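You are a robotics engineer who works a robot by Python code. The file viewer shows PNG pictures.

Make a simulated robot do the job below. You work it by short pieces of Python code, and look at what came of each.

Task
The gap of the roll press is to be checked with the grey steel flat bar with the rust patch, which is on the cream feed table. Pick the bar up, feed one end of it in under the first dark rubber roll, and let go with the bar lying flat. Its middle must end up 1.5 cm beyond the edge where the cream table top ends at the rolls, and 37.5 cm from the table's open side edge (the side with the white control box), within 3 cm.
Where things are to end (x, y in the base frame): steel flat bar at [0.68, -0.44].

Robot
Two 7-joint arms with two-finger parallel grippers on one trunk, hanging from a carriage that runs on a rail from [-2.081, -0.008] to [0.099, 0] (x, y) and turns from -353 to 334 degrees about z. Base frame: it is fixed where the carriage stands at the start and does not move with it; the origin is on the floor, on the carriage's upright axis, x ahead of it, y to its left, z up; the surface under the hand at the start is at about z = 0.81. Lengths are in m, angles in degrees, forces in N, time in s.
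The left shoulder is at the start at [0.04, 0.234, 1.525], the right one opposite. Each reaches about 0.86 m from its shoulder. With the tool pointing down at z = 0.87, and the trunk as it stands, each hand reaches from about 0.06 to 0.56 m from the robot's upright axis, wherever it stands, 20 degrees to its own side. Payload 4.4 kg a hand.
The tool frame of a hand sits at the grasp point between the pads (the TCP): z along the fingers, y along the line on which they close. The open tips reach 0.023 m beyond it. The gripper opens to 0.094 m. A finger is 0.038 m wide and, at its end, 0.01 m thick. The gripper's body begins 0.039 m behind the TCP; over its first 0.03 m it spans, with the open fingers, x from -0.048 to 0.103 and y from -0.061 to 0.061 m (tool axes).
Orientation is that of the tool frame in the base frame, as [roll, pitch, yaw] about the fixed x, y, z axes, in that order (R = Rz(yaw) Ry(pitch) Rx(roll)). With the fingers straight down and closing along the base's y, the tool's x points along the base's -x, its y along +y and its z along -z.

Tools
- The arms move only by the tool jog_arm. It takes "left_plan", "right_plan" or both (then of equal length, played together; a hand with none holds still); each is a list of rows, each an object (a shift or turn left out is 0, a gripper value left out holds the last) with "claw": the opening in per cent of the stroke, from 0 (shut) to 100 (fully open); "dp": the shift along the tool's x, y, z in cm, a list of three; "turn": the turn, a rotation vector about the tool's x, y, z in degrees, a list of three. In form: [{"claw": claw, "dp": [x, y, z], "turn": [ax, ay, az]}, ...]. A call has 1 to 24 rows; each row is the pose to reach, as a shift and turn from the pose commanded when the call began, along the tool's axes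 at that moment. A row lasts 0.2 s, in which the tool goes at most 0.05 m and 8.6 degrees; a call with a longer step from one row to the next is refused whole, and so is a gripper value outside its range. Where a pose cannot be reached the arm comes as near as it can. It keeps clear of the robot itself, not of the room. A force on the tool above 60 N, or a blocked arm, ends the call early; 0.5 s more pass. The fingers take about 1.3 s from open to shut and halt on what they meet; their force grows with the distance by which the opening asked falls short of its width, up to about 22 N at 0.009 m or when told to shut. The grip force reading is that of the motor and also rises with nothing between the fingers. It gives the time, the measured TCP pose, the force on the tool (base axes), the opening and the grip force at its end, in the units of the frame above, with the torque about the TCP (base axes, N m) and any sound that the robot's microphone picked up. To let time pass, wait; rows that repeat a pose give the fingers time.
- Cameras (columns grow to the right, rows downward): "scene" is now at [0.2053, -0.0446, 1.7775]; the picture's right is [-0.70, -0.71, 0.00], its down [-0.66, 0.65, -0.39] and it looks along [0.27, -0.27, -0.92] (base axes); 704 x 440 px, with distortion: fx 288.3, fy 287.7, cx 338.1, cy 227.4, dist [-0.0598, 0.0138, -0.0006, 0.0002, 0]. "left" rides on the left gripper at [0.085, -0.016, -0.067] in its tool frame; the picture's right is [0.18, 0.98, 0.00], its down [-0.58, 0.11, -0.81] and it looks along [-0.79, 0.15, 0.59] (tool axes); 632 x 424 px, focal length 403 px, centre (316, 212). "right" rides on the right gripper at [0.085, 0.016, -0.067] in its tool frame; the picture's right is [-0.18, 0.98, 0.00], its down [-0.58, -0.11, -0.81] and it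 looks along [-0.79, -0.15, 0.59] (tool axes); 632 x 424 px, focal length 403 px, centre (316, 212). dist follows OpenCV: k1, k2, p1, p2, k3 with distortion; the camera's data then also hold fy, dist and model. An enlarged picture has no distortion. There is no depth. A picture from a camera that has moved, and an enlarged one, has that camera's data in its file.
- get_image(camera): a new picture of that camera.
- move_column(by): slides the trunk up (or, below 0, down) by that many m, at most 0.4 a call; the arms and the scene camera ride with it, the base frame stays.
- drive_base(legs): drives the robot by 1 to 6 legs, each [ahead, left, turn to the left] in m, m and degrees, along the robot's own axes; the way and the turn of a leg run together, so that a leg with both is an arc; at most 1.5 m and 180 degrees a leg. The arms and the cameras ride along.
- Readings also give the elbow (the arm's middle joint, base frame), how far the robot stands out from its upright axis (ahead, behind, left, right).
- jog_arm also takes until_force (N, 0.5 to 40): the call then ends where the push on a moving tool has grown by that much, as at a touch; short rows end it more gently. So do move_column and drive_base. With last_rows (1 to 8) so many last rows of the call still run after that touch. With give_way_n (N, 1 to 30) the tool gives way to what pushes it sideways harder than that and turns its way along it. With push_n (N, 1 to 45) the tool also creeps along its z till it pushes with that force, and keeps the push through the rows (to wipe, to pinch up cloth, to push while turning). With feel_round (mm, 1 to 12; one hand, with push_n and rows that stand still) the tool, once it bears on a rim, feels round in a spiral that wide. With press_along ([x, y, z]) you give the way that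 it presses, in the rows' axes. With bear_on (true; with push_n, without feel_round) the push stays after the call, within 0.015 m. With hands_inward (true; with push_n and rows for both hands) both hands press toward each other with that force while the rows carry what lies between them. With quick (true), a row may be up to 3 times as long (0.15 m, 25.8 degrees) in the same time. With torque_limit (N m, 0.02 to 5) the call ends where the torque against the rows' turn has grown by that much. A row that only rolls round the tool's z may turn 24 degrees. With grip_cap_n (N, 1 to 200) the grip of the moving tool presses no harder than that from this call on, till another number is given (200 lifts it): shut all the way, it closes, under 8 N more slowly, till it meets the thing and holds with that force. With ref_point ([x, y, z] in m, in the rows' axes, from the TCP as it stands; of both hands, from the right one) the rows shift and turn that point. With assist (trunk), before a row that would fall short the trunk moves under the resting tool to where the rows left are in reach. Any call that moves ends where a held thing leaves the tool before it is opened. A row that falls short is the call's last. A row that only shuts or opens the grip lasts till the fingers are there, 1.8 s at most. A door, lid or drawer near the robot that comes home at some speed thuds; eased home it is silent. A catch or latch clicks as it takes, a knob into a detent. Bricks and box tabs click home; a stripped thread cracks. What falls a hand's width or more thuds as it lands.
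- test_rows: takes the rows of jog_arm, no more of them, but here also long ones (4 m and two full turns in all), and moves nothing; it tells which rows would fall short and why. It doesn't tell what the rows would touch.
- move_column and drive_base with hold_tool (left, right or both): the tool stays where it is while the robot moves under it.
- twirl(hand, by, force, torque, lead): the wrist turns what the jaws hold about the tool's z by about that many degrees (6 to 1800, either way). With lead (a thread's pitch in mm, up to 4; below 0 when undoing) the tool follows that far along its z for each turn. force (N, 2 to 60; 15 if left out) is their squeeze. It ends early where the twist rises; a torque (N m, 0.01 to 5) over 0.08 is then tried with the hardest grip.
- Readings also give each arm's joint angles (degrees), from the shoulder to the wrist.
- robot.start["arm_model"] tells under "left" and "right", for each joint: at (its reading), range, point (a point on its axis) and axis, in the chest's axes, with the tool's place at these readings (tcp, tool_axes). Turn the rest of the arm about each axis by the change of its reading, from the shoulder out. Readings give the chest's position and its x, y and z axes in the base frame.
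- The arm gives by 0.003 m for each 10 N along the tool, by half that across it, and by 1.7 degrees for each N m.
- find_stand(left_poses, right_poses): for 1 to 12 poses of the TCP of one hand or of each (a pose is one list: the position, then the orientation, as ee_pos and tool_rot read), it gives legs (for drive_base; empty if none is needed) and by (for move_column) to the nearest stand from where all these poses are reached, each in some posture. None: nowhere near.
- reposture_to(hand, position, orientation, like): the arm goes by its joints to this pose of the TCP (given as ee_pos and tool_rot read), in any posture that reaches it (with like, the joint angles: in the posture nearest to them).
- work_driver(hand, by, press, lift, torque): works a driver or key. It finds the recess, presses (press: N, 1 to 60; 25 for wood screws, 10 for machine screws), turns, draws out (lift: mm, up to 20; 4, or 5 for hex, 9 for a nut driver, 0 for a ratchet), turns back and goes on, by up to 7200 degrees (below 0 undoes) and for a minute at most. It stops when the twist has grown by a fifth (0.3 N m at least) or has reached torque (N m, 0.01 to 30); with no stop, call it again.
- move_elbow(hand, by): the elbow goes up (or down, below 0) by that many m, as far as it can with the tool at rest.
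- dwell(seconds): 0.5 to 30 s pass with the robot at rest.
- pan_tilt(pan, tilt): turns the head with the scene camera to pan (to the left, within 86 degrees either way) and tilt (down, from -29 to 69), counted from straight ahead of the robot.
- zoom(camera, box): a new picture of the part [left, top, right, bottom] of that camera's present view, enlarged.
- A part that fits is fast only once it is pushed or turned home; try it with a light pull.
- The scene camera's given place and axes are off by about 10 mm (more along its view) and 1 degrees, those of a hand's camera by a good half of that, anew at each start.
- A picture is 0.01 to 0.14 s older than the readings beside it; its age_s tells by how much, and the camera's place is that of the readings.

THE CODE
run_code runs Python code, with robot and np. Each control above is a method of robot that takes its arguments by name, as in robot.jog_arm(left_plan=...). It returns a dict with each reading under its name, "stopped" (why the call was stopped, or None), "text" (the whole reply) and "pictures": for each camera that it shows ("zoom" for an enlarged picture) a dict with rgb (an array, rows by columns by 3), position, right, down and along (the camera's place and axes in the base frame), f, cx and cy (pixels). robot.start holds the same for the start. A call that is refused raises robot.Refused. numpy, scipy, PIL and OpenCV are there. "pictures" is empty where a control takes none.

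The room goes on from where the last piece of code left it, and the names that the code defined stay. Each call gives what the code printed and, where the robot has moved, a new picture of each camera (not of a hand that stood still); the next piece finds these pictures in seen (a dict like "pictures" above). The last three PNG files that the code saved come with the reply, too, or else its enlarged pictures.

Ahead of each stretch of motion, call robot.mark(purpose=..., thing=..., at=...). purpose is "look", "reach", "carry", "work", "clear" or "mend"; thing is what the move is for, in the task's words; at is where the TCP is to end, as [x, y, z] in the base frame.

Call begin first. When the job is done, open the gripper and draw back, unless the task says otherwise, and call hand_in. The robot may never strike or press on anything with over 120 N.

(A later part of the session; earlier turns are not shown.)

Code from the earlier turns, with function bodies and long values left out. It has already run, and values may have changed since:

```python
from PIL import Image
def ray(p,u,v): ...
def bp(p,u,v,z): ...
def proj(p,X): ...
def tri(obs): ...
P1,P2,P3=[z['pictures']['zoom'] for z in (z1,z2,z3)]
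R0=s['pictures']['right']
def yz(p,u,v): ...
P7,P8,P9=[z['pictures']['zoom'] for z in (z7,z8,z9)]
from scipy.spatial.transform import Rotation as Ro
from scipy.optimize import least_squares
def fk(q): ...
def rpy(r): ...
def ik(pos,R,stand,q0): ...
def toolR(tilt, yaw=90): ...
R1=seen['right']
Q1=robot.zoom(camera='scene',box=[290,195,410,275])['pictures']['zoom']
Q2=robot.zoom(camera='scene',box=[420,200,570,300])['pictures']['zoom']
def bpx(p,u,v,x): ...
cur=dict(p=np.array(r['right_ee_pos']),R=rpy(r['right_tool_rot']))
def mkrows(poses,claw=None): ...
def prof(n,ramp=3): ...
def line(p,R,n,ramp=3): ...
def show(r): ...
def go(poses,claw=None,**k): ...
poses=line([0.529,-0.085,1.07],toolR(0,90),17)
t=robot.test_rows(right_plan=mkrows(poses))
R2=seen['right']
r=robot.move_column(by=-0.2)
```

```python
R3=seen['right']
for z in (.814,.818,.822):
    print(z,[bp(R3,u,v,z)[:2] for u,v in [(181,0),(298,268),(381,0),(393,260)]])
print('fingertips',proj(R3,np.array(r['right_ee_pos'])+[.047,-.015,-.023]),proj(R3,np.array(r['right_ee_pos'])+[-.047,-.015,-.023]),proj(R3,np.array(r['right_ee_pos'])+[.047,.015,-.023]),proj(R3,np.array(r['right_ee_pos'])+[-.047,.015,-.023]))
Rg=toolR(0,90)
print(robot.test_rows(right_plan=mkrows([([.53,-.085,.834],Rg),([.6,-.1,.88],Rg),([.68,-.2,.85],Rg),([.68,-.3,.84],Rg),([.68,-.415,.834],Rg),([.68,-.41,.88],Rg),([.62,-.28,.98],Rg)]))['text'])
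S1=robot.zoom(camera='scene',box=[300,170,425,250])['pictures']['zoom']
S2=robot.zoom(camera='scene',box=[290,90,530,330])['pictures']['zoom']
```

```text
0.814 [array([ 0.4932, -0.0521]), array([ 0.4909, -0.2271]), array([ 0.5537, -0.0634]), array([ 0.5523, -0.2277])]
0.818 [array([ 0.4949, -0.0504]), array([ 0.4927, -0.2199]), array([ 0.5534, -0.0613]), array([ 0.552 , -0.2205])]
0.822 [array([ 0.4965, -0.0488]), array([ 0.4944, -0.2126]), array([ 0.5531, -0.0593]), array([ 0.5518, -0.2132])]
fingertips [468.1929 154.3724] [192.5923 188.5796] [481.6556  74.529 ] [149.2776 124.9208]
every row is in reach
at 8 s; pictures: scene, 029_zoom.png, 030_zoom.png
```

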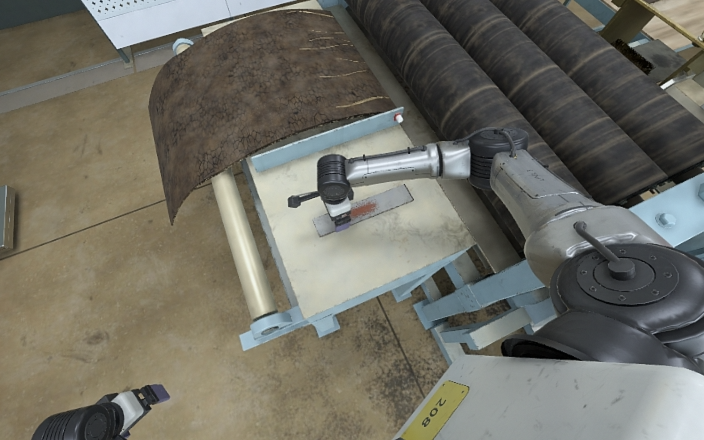

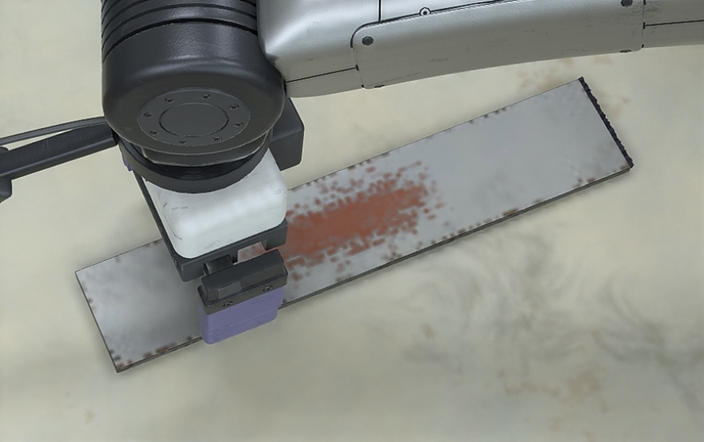

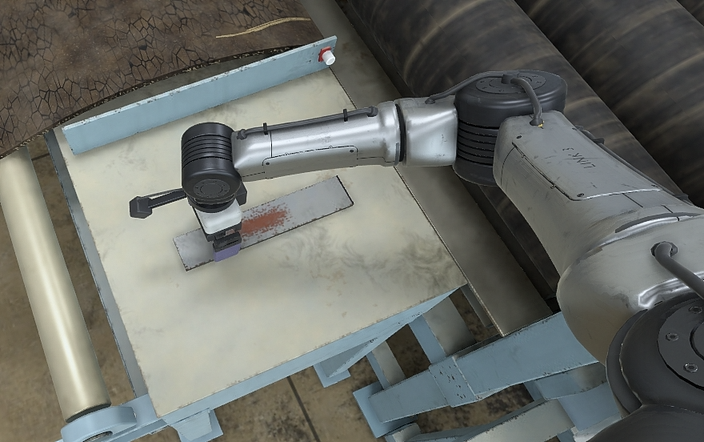

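```python
def corr(p,e):
    B=np.c_[p['right'],p['down'],p['along']];B2=B@Ro.from_rotvec(np.radians(e[3:])).as_matrix()
    q=dict(p);q.update(position=p['position']+B@e[:3],right=B2[:,0],down=B2[:,1],along=B2[:,2]);return q
tcp3=np.array(r['right_ee_pos']);Rt3=rpy(r['right_tool_rot'])
def model(x):
    bx,by,yaw,zt,L,W,ex,ey,tz,fx,fa,fb,fc=x[12:]
    u=np.array([np.cos(yaw),np.sin(yaw),0]);v=np.array([-u[1],u[0],0]);c=np.array([bx,by,zt])
    return dict(a=c+u*W/2-v*L/2,b=c-u*W/2-v*L/2,c=c-u*W/2+v*L/2,d=c+u*W/2+v*L/2,tc=np.array([ex,ey,tz]),fc=np.array([fx,ey,tz]),tf=np.array([ex,0.09,tz]),ff=np.array([fx,0.09,tz]),
      f1=tcp3+Rt3@[fa,fb,fc],f2=tcp3+Rt3@[fa,-fb,fc])
PO=[(R0,0,'a',488,80),(R0,0,'b',498,14),(R0,0,'fc',334,230),(R1,0,'d',604,36),(R1,0,'fc',51,136),(R2,0,'a',381,99),(R2,0,'b',320,107),(R2,0,'tc',198,218),(R3,0,'f1',487,147),(R3,0,'f2',190,183),
 (P2,1,'a',442,81),(P2,1,'b',487,123),(P2,1,'c',227,364),(P2,1,'d',182,316),(P7,1,'tc',246,209),(Q2,1,'tc',150,272),(Q1,1,'a',499,116),(Q1,1,'b',539,190),(Q1,1,'c',109,365),(Q1,1,'d',76,283),
 (S1,1,'a',582,77),(S1,1,'b',634,164),(S1,1,'c',116,369),(S1,1,'d',76,271),(S2,1,'tc',468,283),(S2,1,'fc',331,68)]
LO=[(R3,0,'b','c',181,0),(R3,0,'b','c',298,268),(R3,0,'a','d',381,0),(R3,0,'a','d',393,260),(R2,0,'b','c',298,0),(R2,0,'a','d',376,0),(R1,0,'a','d',450,0),(R2,0,'tc','fc',497,186),(R2,0,'tc','tf',68,0),(R0,0,'tc','fc',276,0),(R0,0,'fc','ff',505,213),(R1,0,'fc','ff',497,198)]
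def res(x):
    m=model(x);E=[x[:6],x[6:12]];o=[]
    for p,k,n,u,v in PO: o+=list((proj(corr(p,E[k]),m[n])-[u,v])/2)
    for p,k,n1,n2,u,v in LO:
        q=corr(p,E[k]);nrm=np.cross(m[n1]-q['position'],m[n2]-q['position']);nrm/=np.linalg.norm(nrm);o.append(nrm@ray(q,u,v)*q['f']/2)
    return np.r_[o,x[:3]/.005,x[3:6]/.6,x[6:9]/.01,x[9:12]/1,(x[23]-.047)/.001,(x[24]-.023)/.002,(x[22]+.017)/.003]
x0=np.r_[np.zeros(12),.53,-.113,0,.818,.3,.06,.303,-.428,.81,.772,-.017,.047,.023]
F=least_squares(res,x0,x_scale='jac');print(F.x[:6],F.x[6:12]);print(F.x[12:]);print(F.fun.round(1))
print(np.sqrt(np.diag(np.linalg.inv(F.jac.T@F.jac)))[12:])
```

```text
[-0.0023  0.0058  0.0022 -0.1405  0.5382 -0.7921] [-0.199   0.028   0.0893  1.1248 11.9847 -1.0184]
[ 0.5241 -0.1198  0.0084  0.8314  0.2882  0.0542  0.3046 -0.4281  0.8109
  0.781  -0.0174  0.0493  0.0198]
[ -0.2   1.2   0.7   3.7  -0.9  -1.    2.9  -3.6   1.6  -1.5  -3.    3.5
  -0.3   3.3   2.1  -3.   -1.6   0.7  -0.5  -1.    0.3  -5.    1.8  -4.2
  -3.1   5.4  -7.    3.1   0.2  -0.8  -5.    0.9   5.6  -0.    6.3  -0.6
  11.5  -1.8   8.6  -2.7  -8.2   5.2  -7.8   4.6  -1.6  -0.8  -6.3  -2.7
   8.2  -0.7   3.5  -3.2  -0.9  -1.3  -1.5  -1.    1.5   3.9   3.3   1.4
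   3.   -0.2   0.3  -1.6  -0.5   1.2   0.4  -0.2   0.9  -1.3 -19.9   2.8
   8.9   1.1  12.   -1.    2.3  -1.6  -0.1]
[0.0006 0.0012 0.0036 0.0027 0.0012 0.0006 0.0014 0.0015 0.0036 0.0029
 0.002  0.0008 0.0018]
at 8 s; pictures: none, as the robot has not moved
```

```python
for p in (S1,S2,seen['scene'],Q1,R3,R2): print({a:b for a,b in p.items() if a!='rgb'})
for p,k,n,u,v in PO: print(k,n,bp(p,u,v,.818 if n in 'abcd' else .81))
print(proj(S1,tcp3+[-.057,0.015,-.023]),proj(S1,tcp3+[-.057,-0.015,-.023]))
```

```text
{'position': array([0.207 , 0.0366, 1.5777]), 'right': array([-0.3773, -0.9261,  0.    ]), 'down': array([-0.8546,  0.3482, -0.3852]), 'along': array([ 0.3567, -0.1453, -0.9228]), 'f': 1577.0, 'cx': 217.2, 'cy': 316.8, 'age_s': 0.033}
{'position': array([0.207 , 0.0366, 1.5777]), 'right': array([-0.3773, -0.9261,  0.    ]), 'down': array([-0.8546,  0.3482, -0.3852]), 'along': array([ 0.3567, -0.1453, -0.9228]), 'f': 511.5, 'cx': 218.8, 'cy': 252.9, 'age_s': 0.033}
{'position': array([0.207 , 0.0366, 1.5777]), 'right': array([-0.3773, -0.9261,  0.    ]), 'down': array([-0.8546,  0.3482, -0.3852]), 'along': array([ 0.3567, -0.1453, -0.9228]), 'f': 288.3, 'cx': 338.1, 'cy': 227.4, 'fy': 287.7, 'dist': array([-0.0598,  0.0138, -0.0006,  0.0002,  0.    ]), 'model': 'radial', 'age_s': 0.033}
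{'position': array([0.2069, 0.0366, 1.7775]), 'right': array([-0.3777, -0.9259,  0.    ]), 'down': array([-0.8545,  0.3485, -0.3852]), 'along': array([ 0.3566, -0.1455, -0.9228]), 'f': 1578.8, 'cx': 286.1, 'cy': 178.6, 'age_s': 0.027}
{'position': array([0.5453, 0.0007, 0.9397]), 'right': array([ 0.9831, -0.183 , -0.0003]), 'down': array([-0.1078, -0.5803,  0.8072]), 'along': array([-0.1478, -0.7936, -0.5902]), 'f': 402.6, 'cx': 316.0, 'cy': 212.0, 'age_s': 0.031}
{'position': array([0.5445, 0.0001, 1.1384]), 'right': array([ 0.983 , -0.1834, -0.0017]), 'down': array([-0.1067, -0.5796,  0.8079]), 'along': array([-0.1491, -0.794 , -0.5893]), 'f': 402.6, 'cx': 316.0, 'cy': 212.0, 'age_s': 0.041}
0 a [ 0.5547 -0.2587  0.818 ]
0 b [ 0.495  -0.2602  0.818 ]
0 fc [ 0.7751 -0.4279  0.81  ]
0 d [0.5577 0.0348 0.818 ]
0 fc [ 0.7711 -0.4321  0.81  ]
0 a [ 0.56   -0.2593  0.818 ]
0 b [ 0.4998 -0.2581  0.818 ]
0 tc [ 0.2947 -0.4263  0.81  ]
0 f1 [ 0.597  -0.1393  0.81  ]
0 f2 [ 0.4557 -0.1383  0.81  ]
1 a [ 0.5629 -0.2635  0.818 ]
1 b [ 0.5042 -0.2646  0.818 ]
1 c [0.4996 0.0358 0.818 ]
1 d [0.5576 0.0381 0.818 ]
1 tc [ 0.3049 -0.4302  0.81  ]
1 tc [ 0.3077 -0.4304  0.81  ]
1 a [ 0.5659 -0.2638  0.818 ]
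1 b [ 0.5075 -0.2654  0.818 ]
1 c [0.5023 0.0361 0.818 ]
1 d [0.5614 0.0374 0.818 ]
1 a [ 0.5581 -0.326   0.818 ]
1 b [ 0.4985 -0.327   0.818 ]
1 c [ 0.4933 -0.0238  0.818 ]
1 d [ 0.5531 -0.0238  0.818 ]
1 tc [ 0.3065 -0.4311  0.81  ]
1 fc [ 0.7781 -0.4281  0.81  ]
[214.0208 351.4662] [269.7107 330.3422]
at 8 s; pictures: none, as the robot has not moved
```

```python
for n,(u,v) in dict(a=(338,177),b=(353,204),c=(186,270),d=(174,238)).items(): print(n,bp(S2,u,v,.818))
_m=model
def model2(x):
    m=_m(x[:25]);y=x[:25].copy();y[12:15]=x[25:28];m2=_m(y)
    for k in 'abcd': m[k+'2']=m2[k]
    return m
PO2=[(p,k,n+'2' if p is S1 else n,u,v) for p,k,n,u,v in PO]
LO2=[(p,k,a+'2',b+'2',u,v) if p is R3 else (p,k,a,b,u,v) for p,k,a,b,u,v in LO]
def res2(x):
    m=model2(x);E=[x[:6],x[6:12]];o=[]
    for p,k,n,u,v in PO2: o+=list((proj(corr(p,E[k]),m[n])-[u,v])/2)
    for p,k,n1,n2,u,v in LO2:
        q=corr(p,E[k]);nrm=np.cross(m[n1]-q['position'],m[n2]-q['position']);nrm/=np.linalg.norm(nrm);o.append(nrm@ray(q,u,v)*q['f']/2)
    return np.r_[o,x[:3]/.005,x[3:6]/.6,x[6:9]/.01,x[9:12]/1,(x[23]-.047)/.001,(x[24]-.023)/.002,(x[22]+.017)/.003]
F=least_squares(res2,np.r_[x0,.524,-.175,0],x_scale='jac');print(F.x[:6],F.x[6:12]);print(F.x[12:]);print(F.fun.round(1))
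print(np.sqrt(np.diag(np.linalg.inv(F.jac.T@F.jac)))[12:])
S3=robot.zoom(camera='scene',box=[300,170,425,250])['pictures']['zoom']
```

```text
a [ 0.5542 -0.3257  0.818 ]
b [ 0.498  -0.3249  0.818 ]
c [ 0.4931 -0.0237  0.818 ]
d [ 0.5526 -0.0253  0.818 ]
[-0.0031  0.0054  0.0095  1.1219  0.6071 -0.293 ] [ 0.0019  0.0015  0.0099 -0.2415 -0.0919  0.5782]
[ 0.5299 -0.112   0.0006  0.8137  0.2985  0.0592  0.3033 -0.4273  0.8001
  0.777  -0.0169  0.0474  0.0224  0.5208 -0.1734  0.0049]
[-1.2  1.3 -0.2  1.3 -0.7 -0.5  1.5 -0.1  1.5 -1.2 -0.  -0.3  0.3  0.
  1.4 -1.2 -0.2 -0.1  0.   0.  -0.2  0.2 -0.1  0.8 -0.5  0.3 -0.3 -1.
 -0.2 -0.9  0.5 -0.3  0.4  0.2  0.2  1.3 -0.1  0.   0.3 -0.5 -0.2  0.1
 -0.3  0.5  0.7 -0.1 -0.1  0.1 -0.3 -0.2 -0.9 -1.  -0.3 -0.   0.1 -0.4
 -0.3  0.3  0.6  1.3  3.8 -0.2  0.7 -0.8 -0.6  1.1  1.9  1.9  1.  -0.5
  0.2  0.2  1.  -0.2 -0.1  0.6  0.4 -0.3  0. ]
[0.0008 0.0012 0.0042 0.0028 0.0012 0.0007 0.0014 0.0014 0.0037 0.0029
 0.002  0.0008 0.0018 0.0007 0.0018 0.0044]
at 8 s; pictures: 032_zoom.png
```

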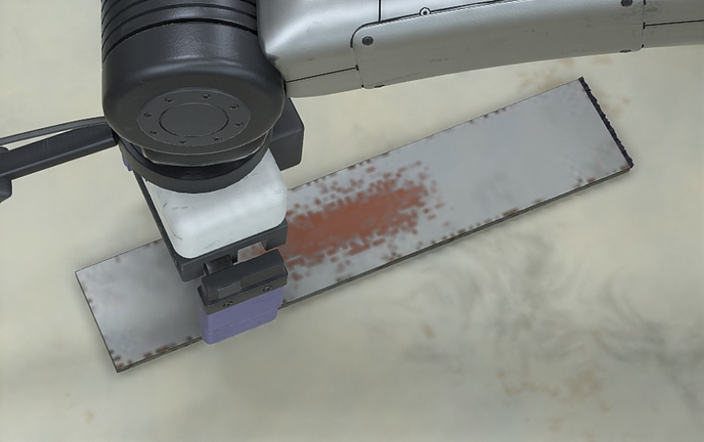

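```python
robot.mark(purpose='reach',thing='steel flat bar',at=[0.5215,-0.146,0.832])
Rg=toolR(0,90)
r=go([([.528,-.094,.869],Rg),([.5255,-.112,.865],Rg),([.523,-.131,.857],Rg),([.5215,-.143,.848],Rg),([.5215,-.146,.841],Rg)])
r=go([([.5215,-.146,z],Rg) for z in np.arange(.8385,.8195,-.0025)],until_force=3)
```

```text
stopped None
clock: 9.9
right_ee_pos: [0.5204, -0.1468, 0.843]
right_tool_rot: [179.9, 0.1, 90.0]
right_contact_force: [0.3, -0.6, -0.5]
right_wrist_torque: [0.01, 0.02, 0.0]
right_width: 0.0938
right_finger_force: 0.1
right_joint angles: [34.4, 53.7, -67.5, 97.1, 55.4, -70.5, 155.3]
right_elbow: [0.3732, -0.4079, 1.1312]
right joints allow a turn about the tool's z of: [20.0, -340.0]
trunk travel left (down, up): [-0.462, 0.308]
robot x, y, heading: [0.0018, -0.0021, 22.2]
stands out: [0.499, 0.094, 0.591, 0.598]
chest position: [-0.0003, -0.0011, 1.3243]
chest axes: [[0.9252, 0.3794, 0.0001], [-0.3794, 0.9252, 0.0], [-0.0001, 0.0, 1.0]]
head pan, tilt: [-44.5, 67.4]
stopped stopped in row 5 (right hand): the force on the tool changed by as much as was asked; the commanded pose now lies on the row's line, as far along as the tool got
clock: 11.4
right_ee_pos: [0.5207, -0.1462, 0.8329]
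right_tool_rot: [179.9, 0.1, 90.1]
right_contact_force: [-1.4, 0.0, 0.2]
right_wrist_torque: [0.01, -0.03, 0.0]
right_width: 0.0937
right_finger_force: 0.0
right_joint angles: [33.9, 52.9, -67.6, 95.7, 55.0, -69.7, 154.7]
right_elbow: [0.373, -0.405, 1.1255]
right joints allow a turn about the tool's z of: [20.0, -340.0]
trunk travel left (down, up): [-0.462, 0.308]
robot x, y, heading: [0.0018, -0.0021, 22.2]
stands out: [0.5, 0.094, 0.591, 0.595]
chest position: [-0.0004, -0.001, 1.3243]
chest axes: [[0.9252, 0.3795, 0.0], [-0.3795, 0.9252, 0.0], [0.0, 0.0, 1.0]]
head pan, tilt: [-44.5, 67.4]
stopped in row 5 (right hand): the force on the tool changed by as much as was asked; the commanded pose now lies on the row's line, as far along as the tool got
at 11 s; pictures: scene, right
```

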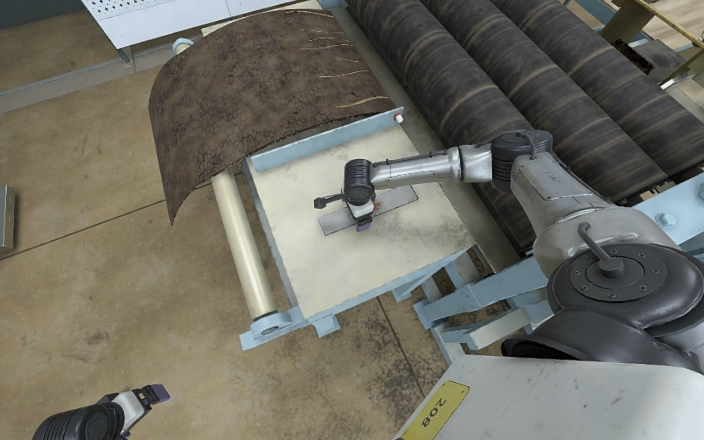

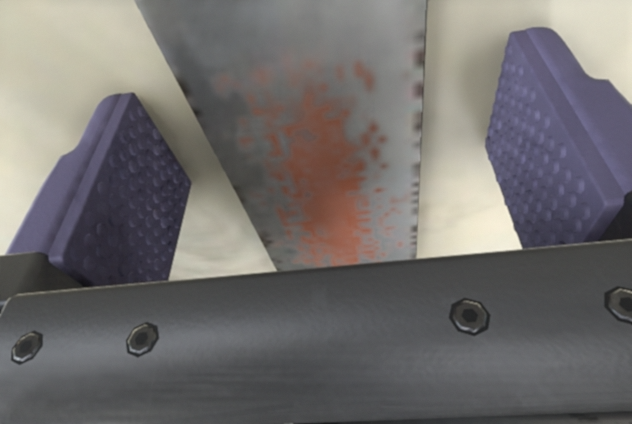

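```python
R4=seen['right']
S4=robot.zoom(camera='scene',box=[300,170,425,250])['pictures']['zoom']
print({a:b for a,b in S4.items() if a!='rgb'})
```

```text
{'position': array([0.2069, 0.0366, 1.5776]), 'right': array([-0.3773, -0.9261,  0.    ]), 'down': array([-0.8547,  0.3482, -0.3851]), 'along': array([ 0.3566, -0.1453, -0.9229]), 'f': 1577.0, 'cx': 217.2, 'cy': 316.8, 'age_s': 0.026}
at 11 s; pictures: 036_zoom.png
```

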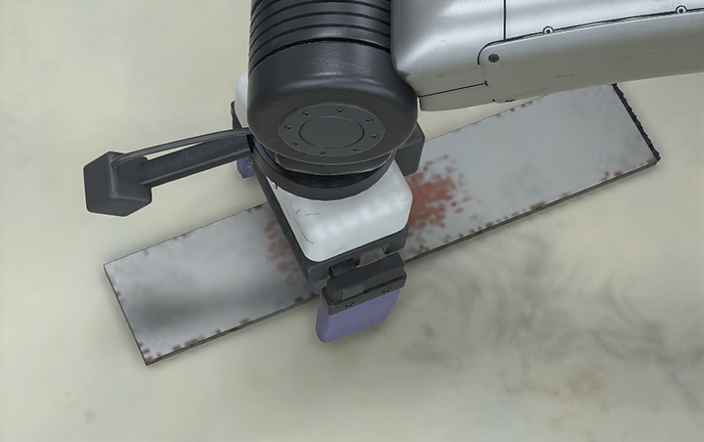

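```python
import time
c4={n:bp(S4,u,v,.818) for n,(u,v) in dict(b=(660,157),c=(145,362),d=(104,265)).items()};print(c4,(c4['b']+c4['d'])/2)
print(bp(S4,324,343,.81),bp(S4,388,320,.81))
time.sleep(0.6)
zz=robot.zoom(camera='scene',box=[300,170,425,250]);S5=zz['pictures']['zoom'];print(zz['text'])
import cv2
def shift(A,B,box):
    a,b=[cv2.cvtColor(P['rgb'][box[1]:box[3],box[0]:box[2]],cv2.COLOR_RGB2GRAY).astype(np.float32) for P in (A,B)]
    return cv2.phaseCorrelate(a,b,cv2.createHanningWindow(a.shape[::-1],cv2.CV_32F))
print(shift(S4,S5,(60,230,220,390)))
```

```text
{'b': array([ 0.4967, -0.3421,  0.818 ]), 'c': array([ 0.4911, -0.039 ,  0.818 ]), 'd': array([ 0.5505, -0.0387,  0.818 ])} [ 0.5236 -0.1904  0.818 ]
[ 0.4686 -0.1304  0.81  ] [ 0.4678 -0.1669  0.81  ]
5.47 times; it has an f, cx and cy of its own
((-0.013635977886963246, 0.0012247544684527156), 1.00197974473238)
at 11 s; pictures: 037_zoom.png
```

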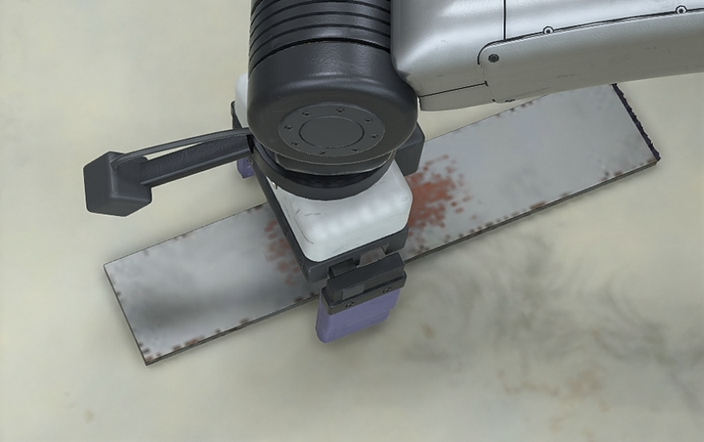

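```python
robot.mark(purpose='reach',thing='steel flat bar',at=[0.519,-0.161,0.833])
Rg=cur['R']
r=go([([.520,-.153,.8337],Rg),([.5192,-.161,.8335],Rg)]+[([.5192,-.161,.8333],Rg)]*4,claw=0)
S6=robot.zoom(camera='scene',box=[300,170,425,250])['pictures']['zoom']
```

```text
stopped None
clock: 12.8
right_ee_pos: [0.5188, -0.1611, 0.8343]
right_tool_rot: [-179.9, 0.0, 90.2]
right_contact_force: [-0.1, -0.8, 0.5]
right_mean force: [-0.34, 0.66, 0.44]
right_wrist_torque: [0.16, -0.21, 0.03]
right_width: 0.0598
right_finger_force: 22.0
right_joint angles: [33.0, 54.8, -67.2, 96.6, 55.5, -68.8, 154.0]
right_elbow: [0.3624, -0.4162, 1.1316]
right joints allow a turn about the tool's z of: [20.0, -340.0]
trunk travel left (down, up): [-0.462, 0.308]
robot x, y, heading: [0.0018, -0.0021, 22.2]
stands out: [0.493, 0.094, 0.591, 0.603]
chest position: [-0.0004, -0.0011, 1.3243]
chest axes: [[0.9252, 0.3794, 0.0], [-0.3794, 0.9252, 0.0], [0.0, 0.0, 1.0]]
head pan, tilt: [-44.5, 67.4]
at 13 s; pictures: scene, right, 039_zoom.png
```

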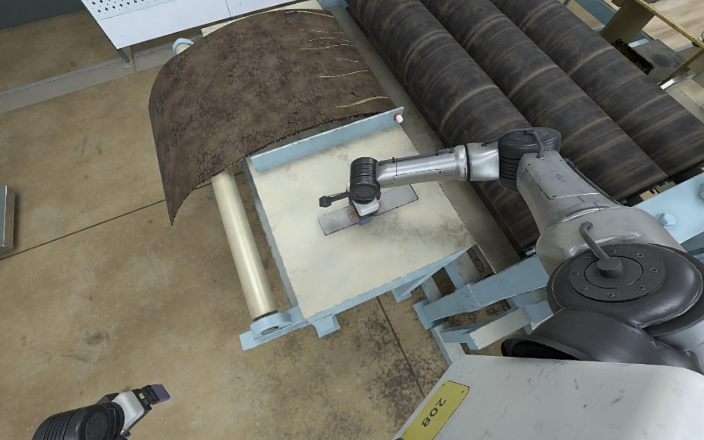

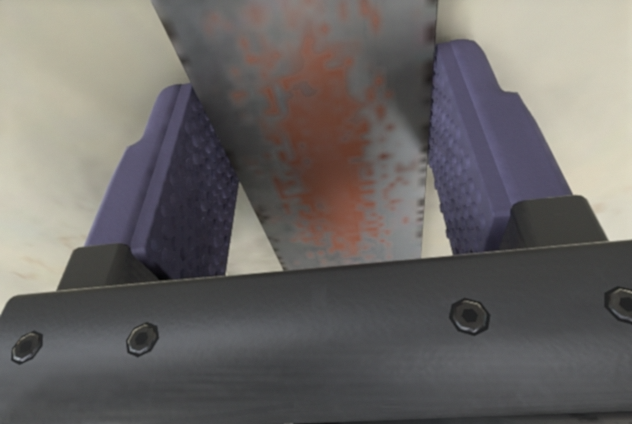

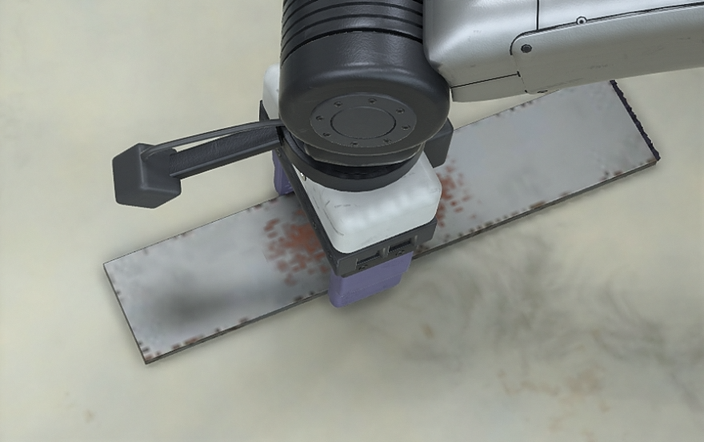

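```python
R5=seen['right']
robot.mark(purpose='carry',thing='steel flat bar',at=[0.679,-0.414,0.834])
r=go([([.5192,-.161,.837],Rg),([.5195,-.161,.844],Rg),([.521,-.161,.855],Rg),([.526,-.162,.869],Rg),([.535,-.164,.882],Rg),([.546,-.166,.890],Rg),([.555,-.168,.893],Rg)])
S7=robot.zoom(camera='scene',box=[300,145,425,225])['pictures']['zoom']
```

```text
stopped None
clock: 14.6
right_ee_pos: [0.5534, -0.1686, 0.8942]
right_tool_rot: [-179.9, -0.3, 90.0]
right_contact_force: [0.0, -0.4, -8.0]
right_wrist_torque: [0.25, 0.04, 0.07]
right_width: 0.0599
right_finger_force: 21.9
right_joint angles: [37.6, 57.8, -63.5, 98.2, 61.4, -74.4, 150.0]
right_elbow: [0.3782, -0.4249, 1.1576]
right joints allow a turn about the tool's z of: [20.0, -330.0]
trunk travel left (down, up): [-0.462, 0.308]
robot x, y, heading: [0.0018, -0.0021, 22.2]
stands out: [0.522, 0.094, 0.591, 0.615]
chest position: [-0.0006, -0.0009, 1.3243]
chest axes: [[0.9252, 0.3794, -0.0002], [-0.3794, 0.9252, 0.0003], [0.0003, -0.0002, 1.0]]
head pan, tilt: [-44.5, 67.3]
at 15 s; pictures: scene, right, 042_zoom.png
```

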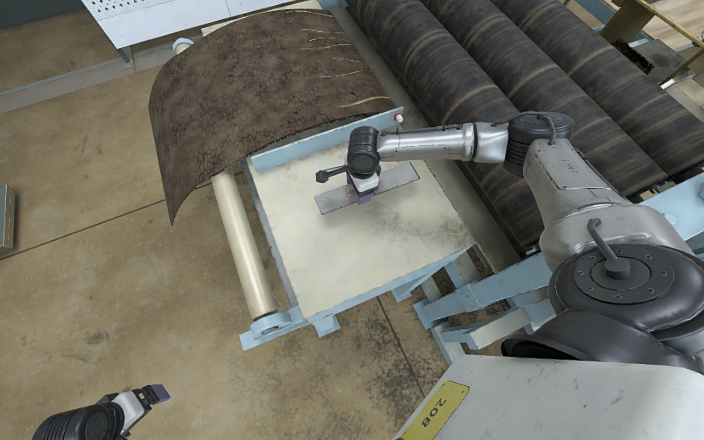

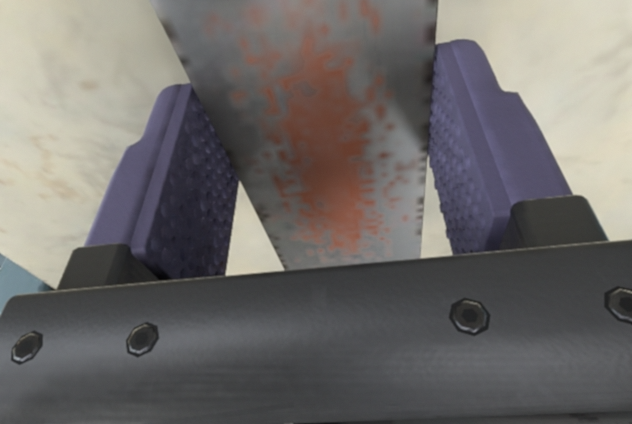

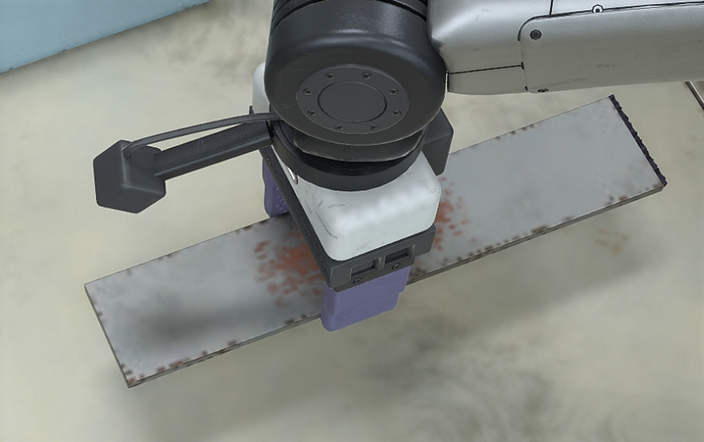

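```python
R6=seen['right']
print('knob face',tri([(P8,353,262),(P9,404,288),(S2,329,58),(R1,46,154)]))
print('knob face',tri([(P8,353,262),(P9,404,288)]),tri([(S2,329,58),(P9,404,288)]))
# droop from bar edges in hand camera
def edges(P):
    g=P['rgb'].astype(float).sum(2);out=[]
    for side,rows in (('l',[(5,154),(30,165),(60,179),(210,254),(235,267),(260,280)]),('r',[(5,437),(25,436),(200,425),(225,424),(250,422)])):
        pts=[]
        for v,u in rows:
            seg=g[v-1:v+2,u-8:u+9].mean(0);d=np.diff(seg)*(1 if side=='r' else -1);d=np.clip(d-d.max()*.3,0,None);pts.append((u-7.5+(d*np.arange(16)).sum()/d.sum(),v))
        D=np.array([[(u-316)/402.6,(v-212)/402.6,1] for u,v in pts]);out.append(np.linalg.svd(D)[2][-1])
    d=np.cross(*out);return d/np.linalg.norm(d)*np.sign(d[2])
d5,d6=edges(R5),edges(R6);print(d5,d6,np.degrees(np.arccos(d5@d6)))
for z in (.87,.876): print([bp(S7,u,v,z) for u,v in [(612,96),(666,184),(128,384),(85,285)]])
Ee=F.x[6:12]
print('body corners',[bp(S7,u,v,.894+.04) for u,v in [(335,292),(432,254)]],'box',bp(S7,453,133,.894+.09))
```

```text
knob face (array([ 0.7606, -0.4112,  0.8501]), [np.float64(0.0028729040913526857), np.float64(0.0023169788045262155), np.float64(0.008374693791695503), np.float64(0.008903449197600721)])
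knob face (array([ 0.758 , -0.4085,  0.8508]), [np.float64(0.000246687128949831), np.float64(0.0002466871289497786)]) (array([ 0.7727, -0.4118,  0.8444]), [np.float64(0.0026631332935902947), np.float64(0.0026631332935902205)])
[0.172  0.5932 0.7865] [0.1698 0.5865 0.7919] 0.5107706810852843
[array([ 0.5934, -0.3502,  0.87  ]), array([ 0.5336, -0.3506,  0.87  ]), array([ 0.5318, -0.0478,  0.87  ]), array([ 0.5922, -0.0474,  0.87  ])]
[array([ 0.5902, -0.3469,  0.876 ]), array([ 0.5308, -0.3473,  0.876 ]), array([ 0.5291, -0.0471,  0.876 ]), array([ 0.5889, -0.0467,  0.876 ])]
body corners [array([ 0.5102, -0.1457,  0.934 ]), array([ 0.5115, -0.1959,  0.934 ])] box [ 0.5403 -0.2128  0.984 ]
at 15 s; pictures: none, as the robot has not moved
```

```python
robot.mark(purpose='carry',thing='steel flat bar',at=[0.679,-0.415,0.834])
Rf=toolR(1.0,90)
B=np.array([cur['p'],[.63,-.172,.895],[.68,-.175,.842],[.68,-.235,.8385]])
rv=Ro.from_matrix(cur['R'].T@Rf).as_rotvec()
poses=[((1-t)**3*B[0]+3*(1-t)**2*t*B[1]+3*(1-t)*t*t*B[2]+t**3*B[3],cur['R']@Ro.from_rotvec(rv*t).as_matrix()) for t in prof(10)]
r=go(poses)
S8=robot.zoom(camera='scene',box=[310,95,450,185])['pictures']['zoom']
```

```text
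stopped None
clock: 17.0
right_ee_pos: [0.6796, -0.2369, 0.8391]
right_tool_rot: [-180.0, 1.0, 89.8]
right_contact_force: [0.1, -0.8, -8.3]
right_wrist_torque: [0.2, -0.04, 0.0]
right_width: 0.0599
right_finger_force: 21.7
right_joint angles: [43.9, 46.8, -62.1, 58.3, 67.3, -68.3, 121.1]
right_elbow: [0.4096, -0.3601, 1.1348]
right joints allow a turn about the tool's z of: [50.0, -290.0]
trunk travel left (down, up): [-0.462, 0.308]
robot x, y, heading: [0.0018, -0.0021, 22.2]
stands out: [0.613, 0.094, 0.591, 0.566]
chest position: [0.0001, -0.0002, 1.3249]
chest axes: [[0.9252, 0.3794, -0.0005], [-0.3794, 0.9252, 0.0003], [0.0006, -0.0001, 1.0]]
head pan, tilt: [-44.5, 67.4]
at 17 s; pictures: scene, right, 045_zoom.png
```

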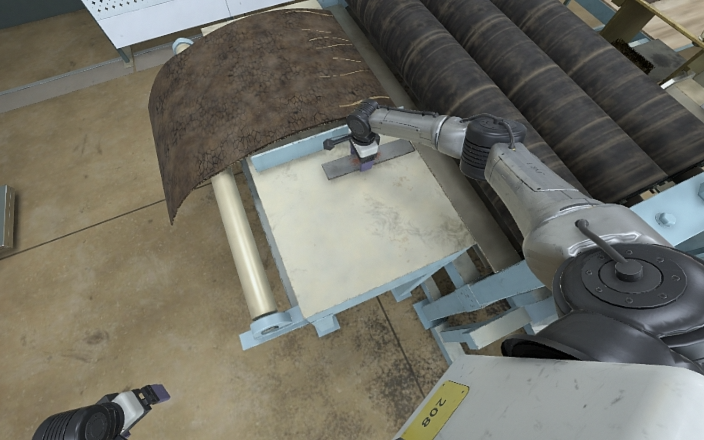

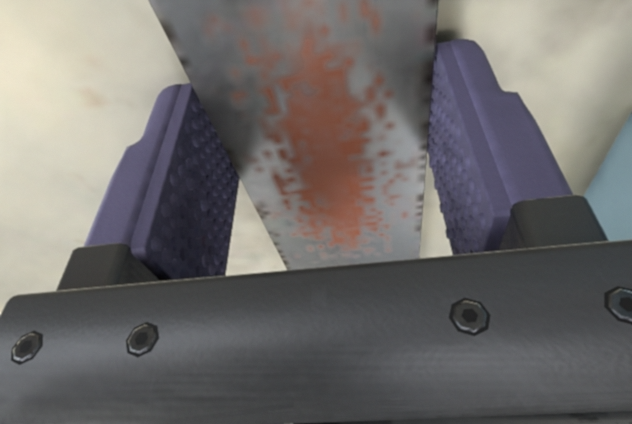

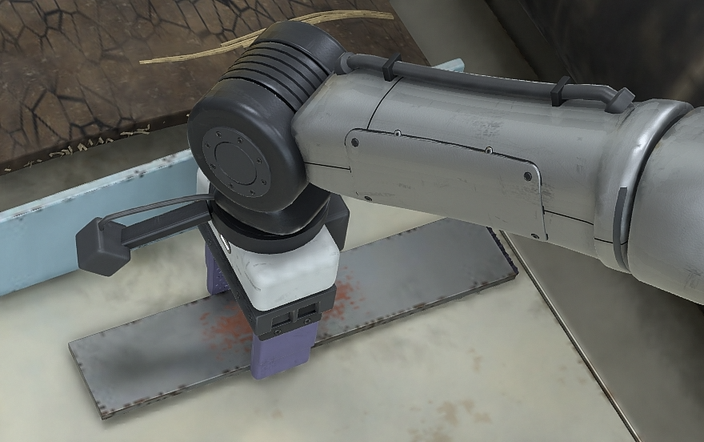

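```python
R7=seen['right'];d7=edges(R7);dr=np.degrees(np.arccos(d5@d7));print('droop in grip',dr)
print([bp(S8,u,v,.821) for u,v in [(517,272),(102,415),(69,343)]])
if dr<2.0:
    Rf=toolR(dr+0.3,90)
    poses=line([.68,-.4145,.8375],Rf,16,ramp=2)
    r=go(poses,until_force=6)
    S9=robot.zoom(camera='scene',box=[345,80,485,170])['pictures']['zoom']
```

```text
droop in grip 2.1197207614744658
[array([ 0.6557, -0.4146,  0.821 ]), array([ 0.6567, -0.1152,  0.821 ]), array([ 0.7161, -0.1152,  0.821 ])]
at 17 s; pictures: none, as the robot has not moved
```

```python
Rf=toolR(2.6,90)
ys=cur['p'][1]+(-.4145-cur['p'][1])*prof(16,2)
poses=[([.679,y,z],Rf) for y,z in zip(ys,np.linspace(.8385,.8362,16))]
r=go(poses,until_force=6)
S9=robot.zoom(camera='scene',box=[345,80,485,170])['pictures']['zoom']
```

```text
stopped stopped in row 13 (right hand): the force on the tool changed by as much as was asked; the commanded pose now lies on the row's line, as far along as the tool got
clock: 23.2
right_ee_pos: [0.6791, -0.3684, 0.8361]
right_tool_rot: [-179.8, 2.8, 89.8]
right_contact_force: [0.4, 1.7, -6.0]
right_wrist_torque: [0.12, -0.08, 0.01]
right_width: 0.0599
right_finger_force: 22.3
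right_joint angles: [41.0, 53.6, -60.5, 49.4, 73.7, -64.3, 105.3]
right_elbow: [0.3925, -0.3986, 1.1532]
right joints allow a turn about the tool's z of: [70.0, -270.0]
trunk travel left (down, up): [-0.462, 0.308]
robot x, y, heading: [0.0018, -0.0021, 22.2]
stands out: [0.564, 0.094, 0.592, 0.647]
chest position: [0.0002, -0.0, 1.325]
chest axes: [[0.9253, 0.3793, -0.0002], [-0.3793, 0.9253, 0.0005], [0.0004, -0.0004, 1.0]]
head pan, tilt: [-44.5, 67.4]
stopped in row 13 (right hand): the force on the tool changed by as much as was asked; the commanded pose now lies on the row's line, as far along as the tool got
at 23 s; pictures: scene, right, 048_zoom.png
```

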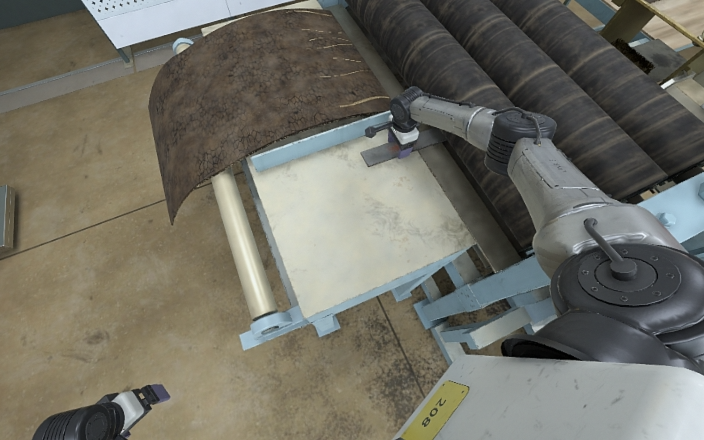

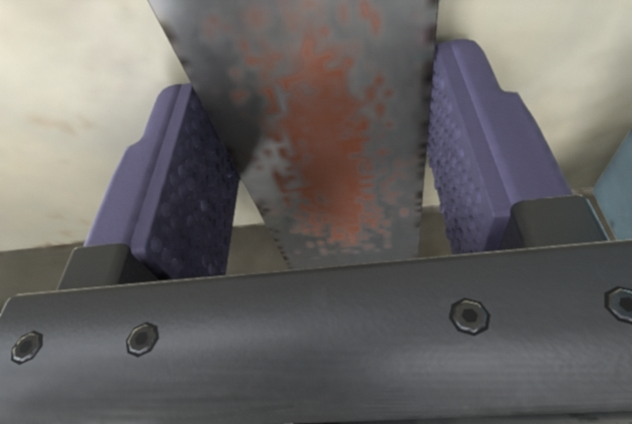

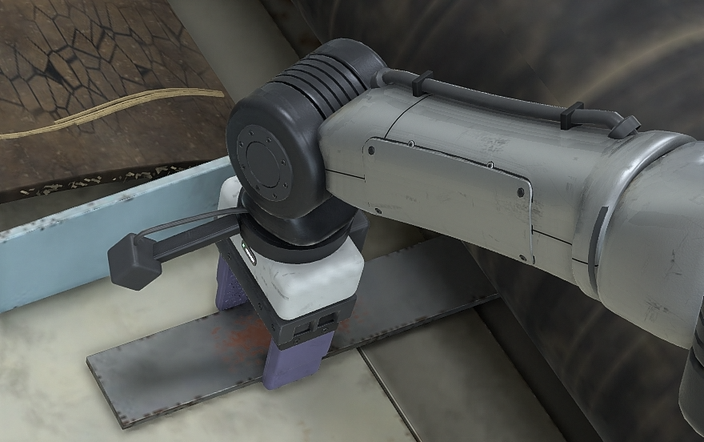

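```python
R8=seen['right']
def edges2(P,L,Rr):
    g=P['rgb'].astype(float);g=g[...,0]+g[...,1]-1.6*g[...,2];out=[]
    for side,rows in (('l',L),('r',Rr)):
        pts=[]
        for v,u in rows:
            seg=g[v-1:v+2,u-8:u+9].mean(0);d=np.diff(seg)*(1 if side=='r' else -1);d=np.clip(d-d.max()*.3,0,None);pts.append((u-7.5+(d*np.arange(16)).sum()/d.sum(),v))
        D=np.array([[(u-316)/402.6,(v-212)/402.6,1] for u,v in pts]);out.append(np.linalg.svd(D)[2][-1]);print(np.array(pts)[:,0].round(1))
    d=np.cross(*out);return d/np.linalg.norm(d)*np.sign(d[2])
L=[(5,152),(30,164),(60,179),(205,254),(215,259)];Rr=[(5,437),(25,436),(190,424),(200,423)]
ds=[edges2(P,L,Rr) for P in (R5,R6,R7,R8)];print([np.degrees(np.arccos(min(1,d@ds[0]))) for d in ds])
print([bp(S9,u,v,.818) for u,v in [(122,425),(86,357),(500,294)]])
def bright(P,name,g=0.5):
    Image.fromarray((255*np.clip((P['rgb']/255.)**g*1.25,0,1)).astype(np.uint8)).save(name)
T1=robot.zoom(camera='scene',box=[415,120,475,165])['pictures']['zoom'];bright(T1,'t1.png')
T2=robot.zoom(camera='scene',box=[470,200,560,280])['pictures']['zoom'];bright(T2,'t2.png')
Image.fromarray((255*np.clip((R2['rgb'][180:290,160:530]/255.)**.5*1.25,0,1)).astype(np.uint8)).resize((1110,330),Image.BICUBIC).save('t3.png')
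```

```text
[152.1 164.9 179.5 250.8 256.1]
[437.6 435.9 425.5 424.3]
[150.9 164.4 179.4 252.  257.1]
[437.6 436.1 424.8 423.5]
[150.4 163.5 179.1 253.3 258.8]
[437.9 436.5 424.4 423.3]
[149.2 162.8 178.9 255.4 260.3]
[438.1 436.5 422.8 422.2]
[np.float64(1.4787793334710982e-06), np.float64(0.9756778331940396), np.float64(1.993136884134725), np.float64(3.4879371697829225)]
[array([ 0.6564, -0.2474,  0.818 ]), array([ 0.7161, -0.2475,  0.818 ]), array([ 0.6558, -0.5371,  0.818 ])]
at 23 s; pictures: t1.png, t2.png, t3.png
```

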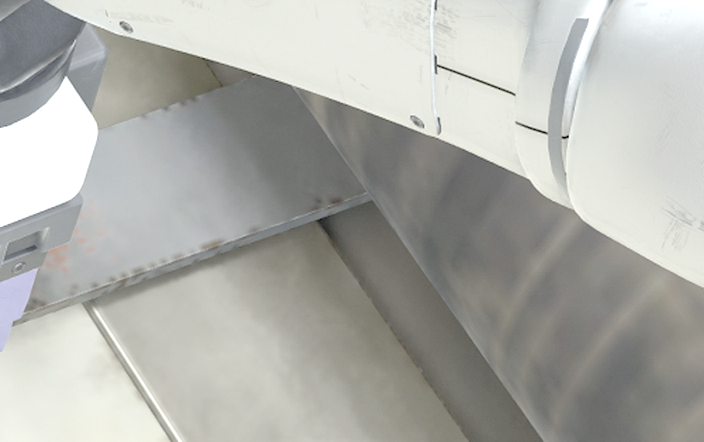

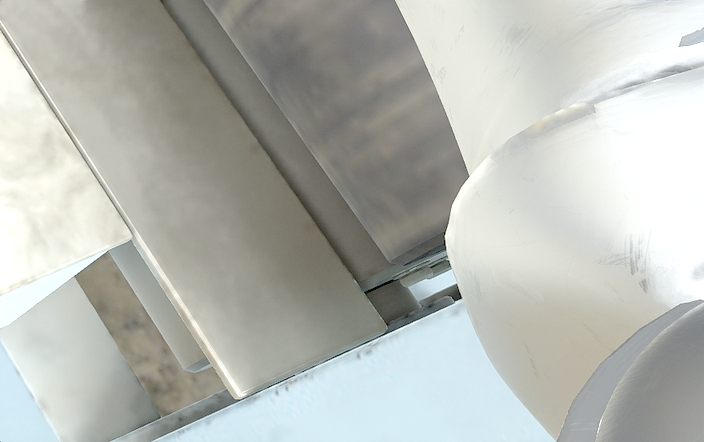

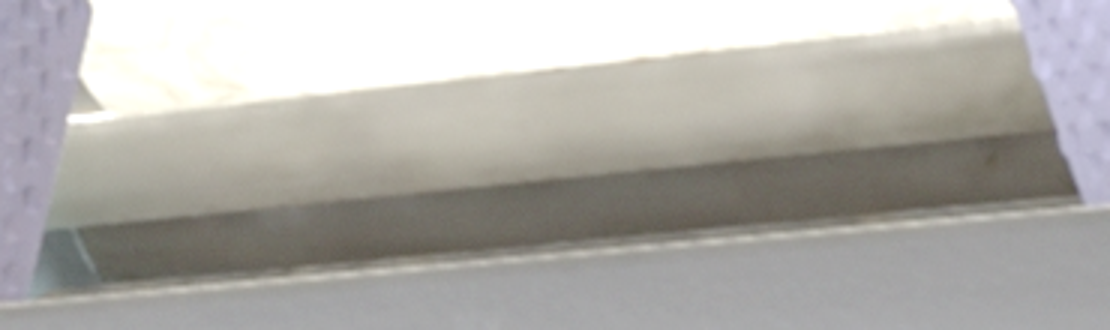

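```python
# refit the cameras with the felt table height
def res3(x): return np.r_[res2(x),(x[20]-.8095)/.0007,(x[15]-.8157)/.0007,(x[17]-.06)/.0003]
F=least_squares(res3,F.x,x_scale='jac',loss='soft_l1');print(F.x[:6],F.x[6:12]);print(F.x[12:])
Er,Es=F.x[:6],F.x[6:12]
def tang(p,u,v):
    q=corr(p,Es);d=ray(q,u,v)[1:];return q['position'][1:],d/np.linalg.norm(d)
Ls=[tang(P7,480,163),tang(P7,345,38),tang(P3,635,228),tang(P3,480,108),tang(Q2,303,303),tang(Q2,571,168),tang(Q2,447,0),tang(T2,392,263),tang(T2,204,0),tang(T1,368,195),tang(T1,560,440)]
f=least_squares(lambda c:[abs(d[0]*(c[1]-o[1])-d[1]*(c[0]-o[0]))-c[2] for o,d in Ls],[-.575,.927,.096]);print('upper',f.x,f.fun)
print('plate far corner',tri([(corr(T2,Es),386,330),(corr(P7,Es),518,207),(corr(Q2,Es),315,333)]))
print('plate near corner',tri([(corr(T2,Es),238,397),(corr(P7,Es),402,337),(corr(Q2,Es),217,378)]))
print('table corner',tri([(corr(T2,Es),131,239),(corr(P7,Es),246,209),(corr(Q2,Es),150,272)]))
print('roll end',bp(corr(T2,Es),392,263,.865),bp(corr(T2,Es),362,283,.80))
q=corr(R2,Er)
for z in (.80,.805,.81): print('plate far edge',z,bp(q,160+550/3,180+184/3,z),bp(corr(T1,Es),400,340,z),bp(corr(T2,Es),300,195,z),bp(corr(P7,Es),420,125,z),'table edge',bp(q,160+550/3,180+71/3,z),bp(corr(T2,Es),100,190,z))
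for x in (.23,.235,.24): print([bpx(q,160+u/3,180+v/3,x) for u,v in [(76,230),(90,258),(100,282)]])
```

```text
[-0.0031  0.0046  0.0072  0.682   0.5737 -0.1621] [ 0.0022  0.0001  0.0047 -0.2723 -0.0772  0.6429]
[ 0.5299 -0.1121 -0.0002  0.8156  0.2996  0.0598  0.3011 -0.4248  0.8095
  0.7708 -0.0164  0.0479  0.022   0.5209 -0.1742  0.003 ]
upper [-0.573   0.9224  0.0945] [ 0.0003 -0.004  -0.0023  0.0024  0.0053 -0.0005  0.0004 -0.001   0.0002
  0.0018 -0.0027]
plate far corner (array([ 0.2078, -0.5224,  0.8009]), [np.float64(0.0003149407190187212), np.float64(0.00032061150563076414), np.float64(0.0006268836680325304)])
plate near corner (array([ 0.2073, -0.4299,  0.8036]), [np.float64(0.0008624495085996456), np.float64(0.0006020148131612386), np.float64(0.00028146864612873054)])
table corner (array([ 0.3011, -0.4256,  0.8059]), [np.float64(0.00025826277742640823), np.float64(1.9817988342483714e-05), np.float64(0.0002615658683540954)])
roll end [ 0.2345 -0.4991  0.865 ] [ 0.234  -0.5269  0.8   ]
plate far edge 0.8 [ 0.4905 -0.5352  0.8   ] [ 0.5969 -0.5223  0.8   ] [ 0.2877 -0.5264  0.8   ] [ 0.2692 -0.5226  0.8   ] table edge [ 0.502  -0.4407  0.8   ] [ 0.3317 -0.4294  0.8   ]
plate far edge 0.805 [ 0.4913 -0.5274  0.805 ] [ 0.5944 -0.5187  0.805 ] [ 0.2871 -0.5227  0.805 ] [ 0.2689 -0.5201  0.805 ] table edge [ 0.5025 -0.4343  0.805 ] [ 0.3309 -0.4264  0.805 ]
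plate far edge 0.81 [ 0.492  -0.5196  0.81  ] [ 0.5919 -0.5151  0.81  ] [ 0.2866 -0.5191  0.81  ] [ 0.2685 -0.5177  0.81  ] table edge [ 0.5031 -0.4279  0.81  ] [ 0.3301 -0.4234  0.81  ]
[array([ 0.23  , -0.5344,  0.8008]), array([ 0.23  , -0.5553,  0.8067]), array([ 0.23  , -0.5715,  0.8132])]
[array([ 0.235 , -0.5259,  0.8062]), array([ 0.235 , -0.5464,  0.812 ]), array([ 0.235 , -0.5624,  0.8184])]
[array([ 0.24  , -0.5174,  0.8116]), array([ 0.24  , -0.5376,  0.8174]), array([ 0.24  , -0.5533,  0.8236])]
at 23 s; pictures: none, as the robot has not moved
```

```python
robot.mark(purpose='carry',thing='steel flat bar',at=[0.679,-0.413,0.834])
poses=[([.679,-.3685,.8375],toolR(3.6)),([.679,-.372,.8387],toolR(4.3))]+[([.679,y,.8387],toolR(t)) for y,t in [(-.380,4.4),(-.390,4.5),(-.400,4.5),(-.408,4.5),(-.4125,4.5)]]
r=go(poses,until_force=6)
S10=robot.zoom(camera='scene',box=[355,80,495,170])['pictures']['zoom']
```

```text
stopped stopped in row 5 (right hand): the force on the tool changed by as much as was asked; the commanded pose now lies on the row's line, as far along as the tool got
clock: 25.1
right_ee_pos: [0.6775, -0.3858, 0.8374]
right_tool_rot: [-179.9, 4.1, 90.2]
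right_contact_force: [-0.2, 1.2, -8.8]
right_wrist_torque: [0.23, 0.0, 0.04]
right_width: 0.0599
right_finger_force: 21.7
right_joint angles: [40.6, 54.4, -60.1, 48.5, 73.2, -64.1, 103.7]
right_elbow: [0.3896, -0.4055, 1.1538]
right joints allow a turn about the tool's z of: [70.0, -270.0]
trunk travel left (down, up): [-0.462, 0.308]
robot x, y, heading: [0.0018, -0.0021, 22.2]
stands out: [0.556, 0.094, 0.592, 0.661]
chest position: [-0.0005, 0.0002, 1.3258]
chest axes: [[0.9252, 0.3794, -0.0003], [-0.3794, 0.9252, 0.001], [0.0006, -0.0009, 1.0]]
head pan, tilt: [-44.5, 67.4]
stopped in row 5 (right hand): the force on the tool changed by as much as was asked; the commanded pose now lies on the row's line, as far along as the tool got
at 25 s; pictures: scene, right, 053_zoom.png
```

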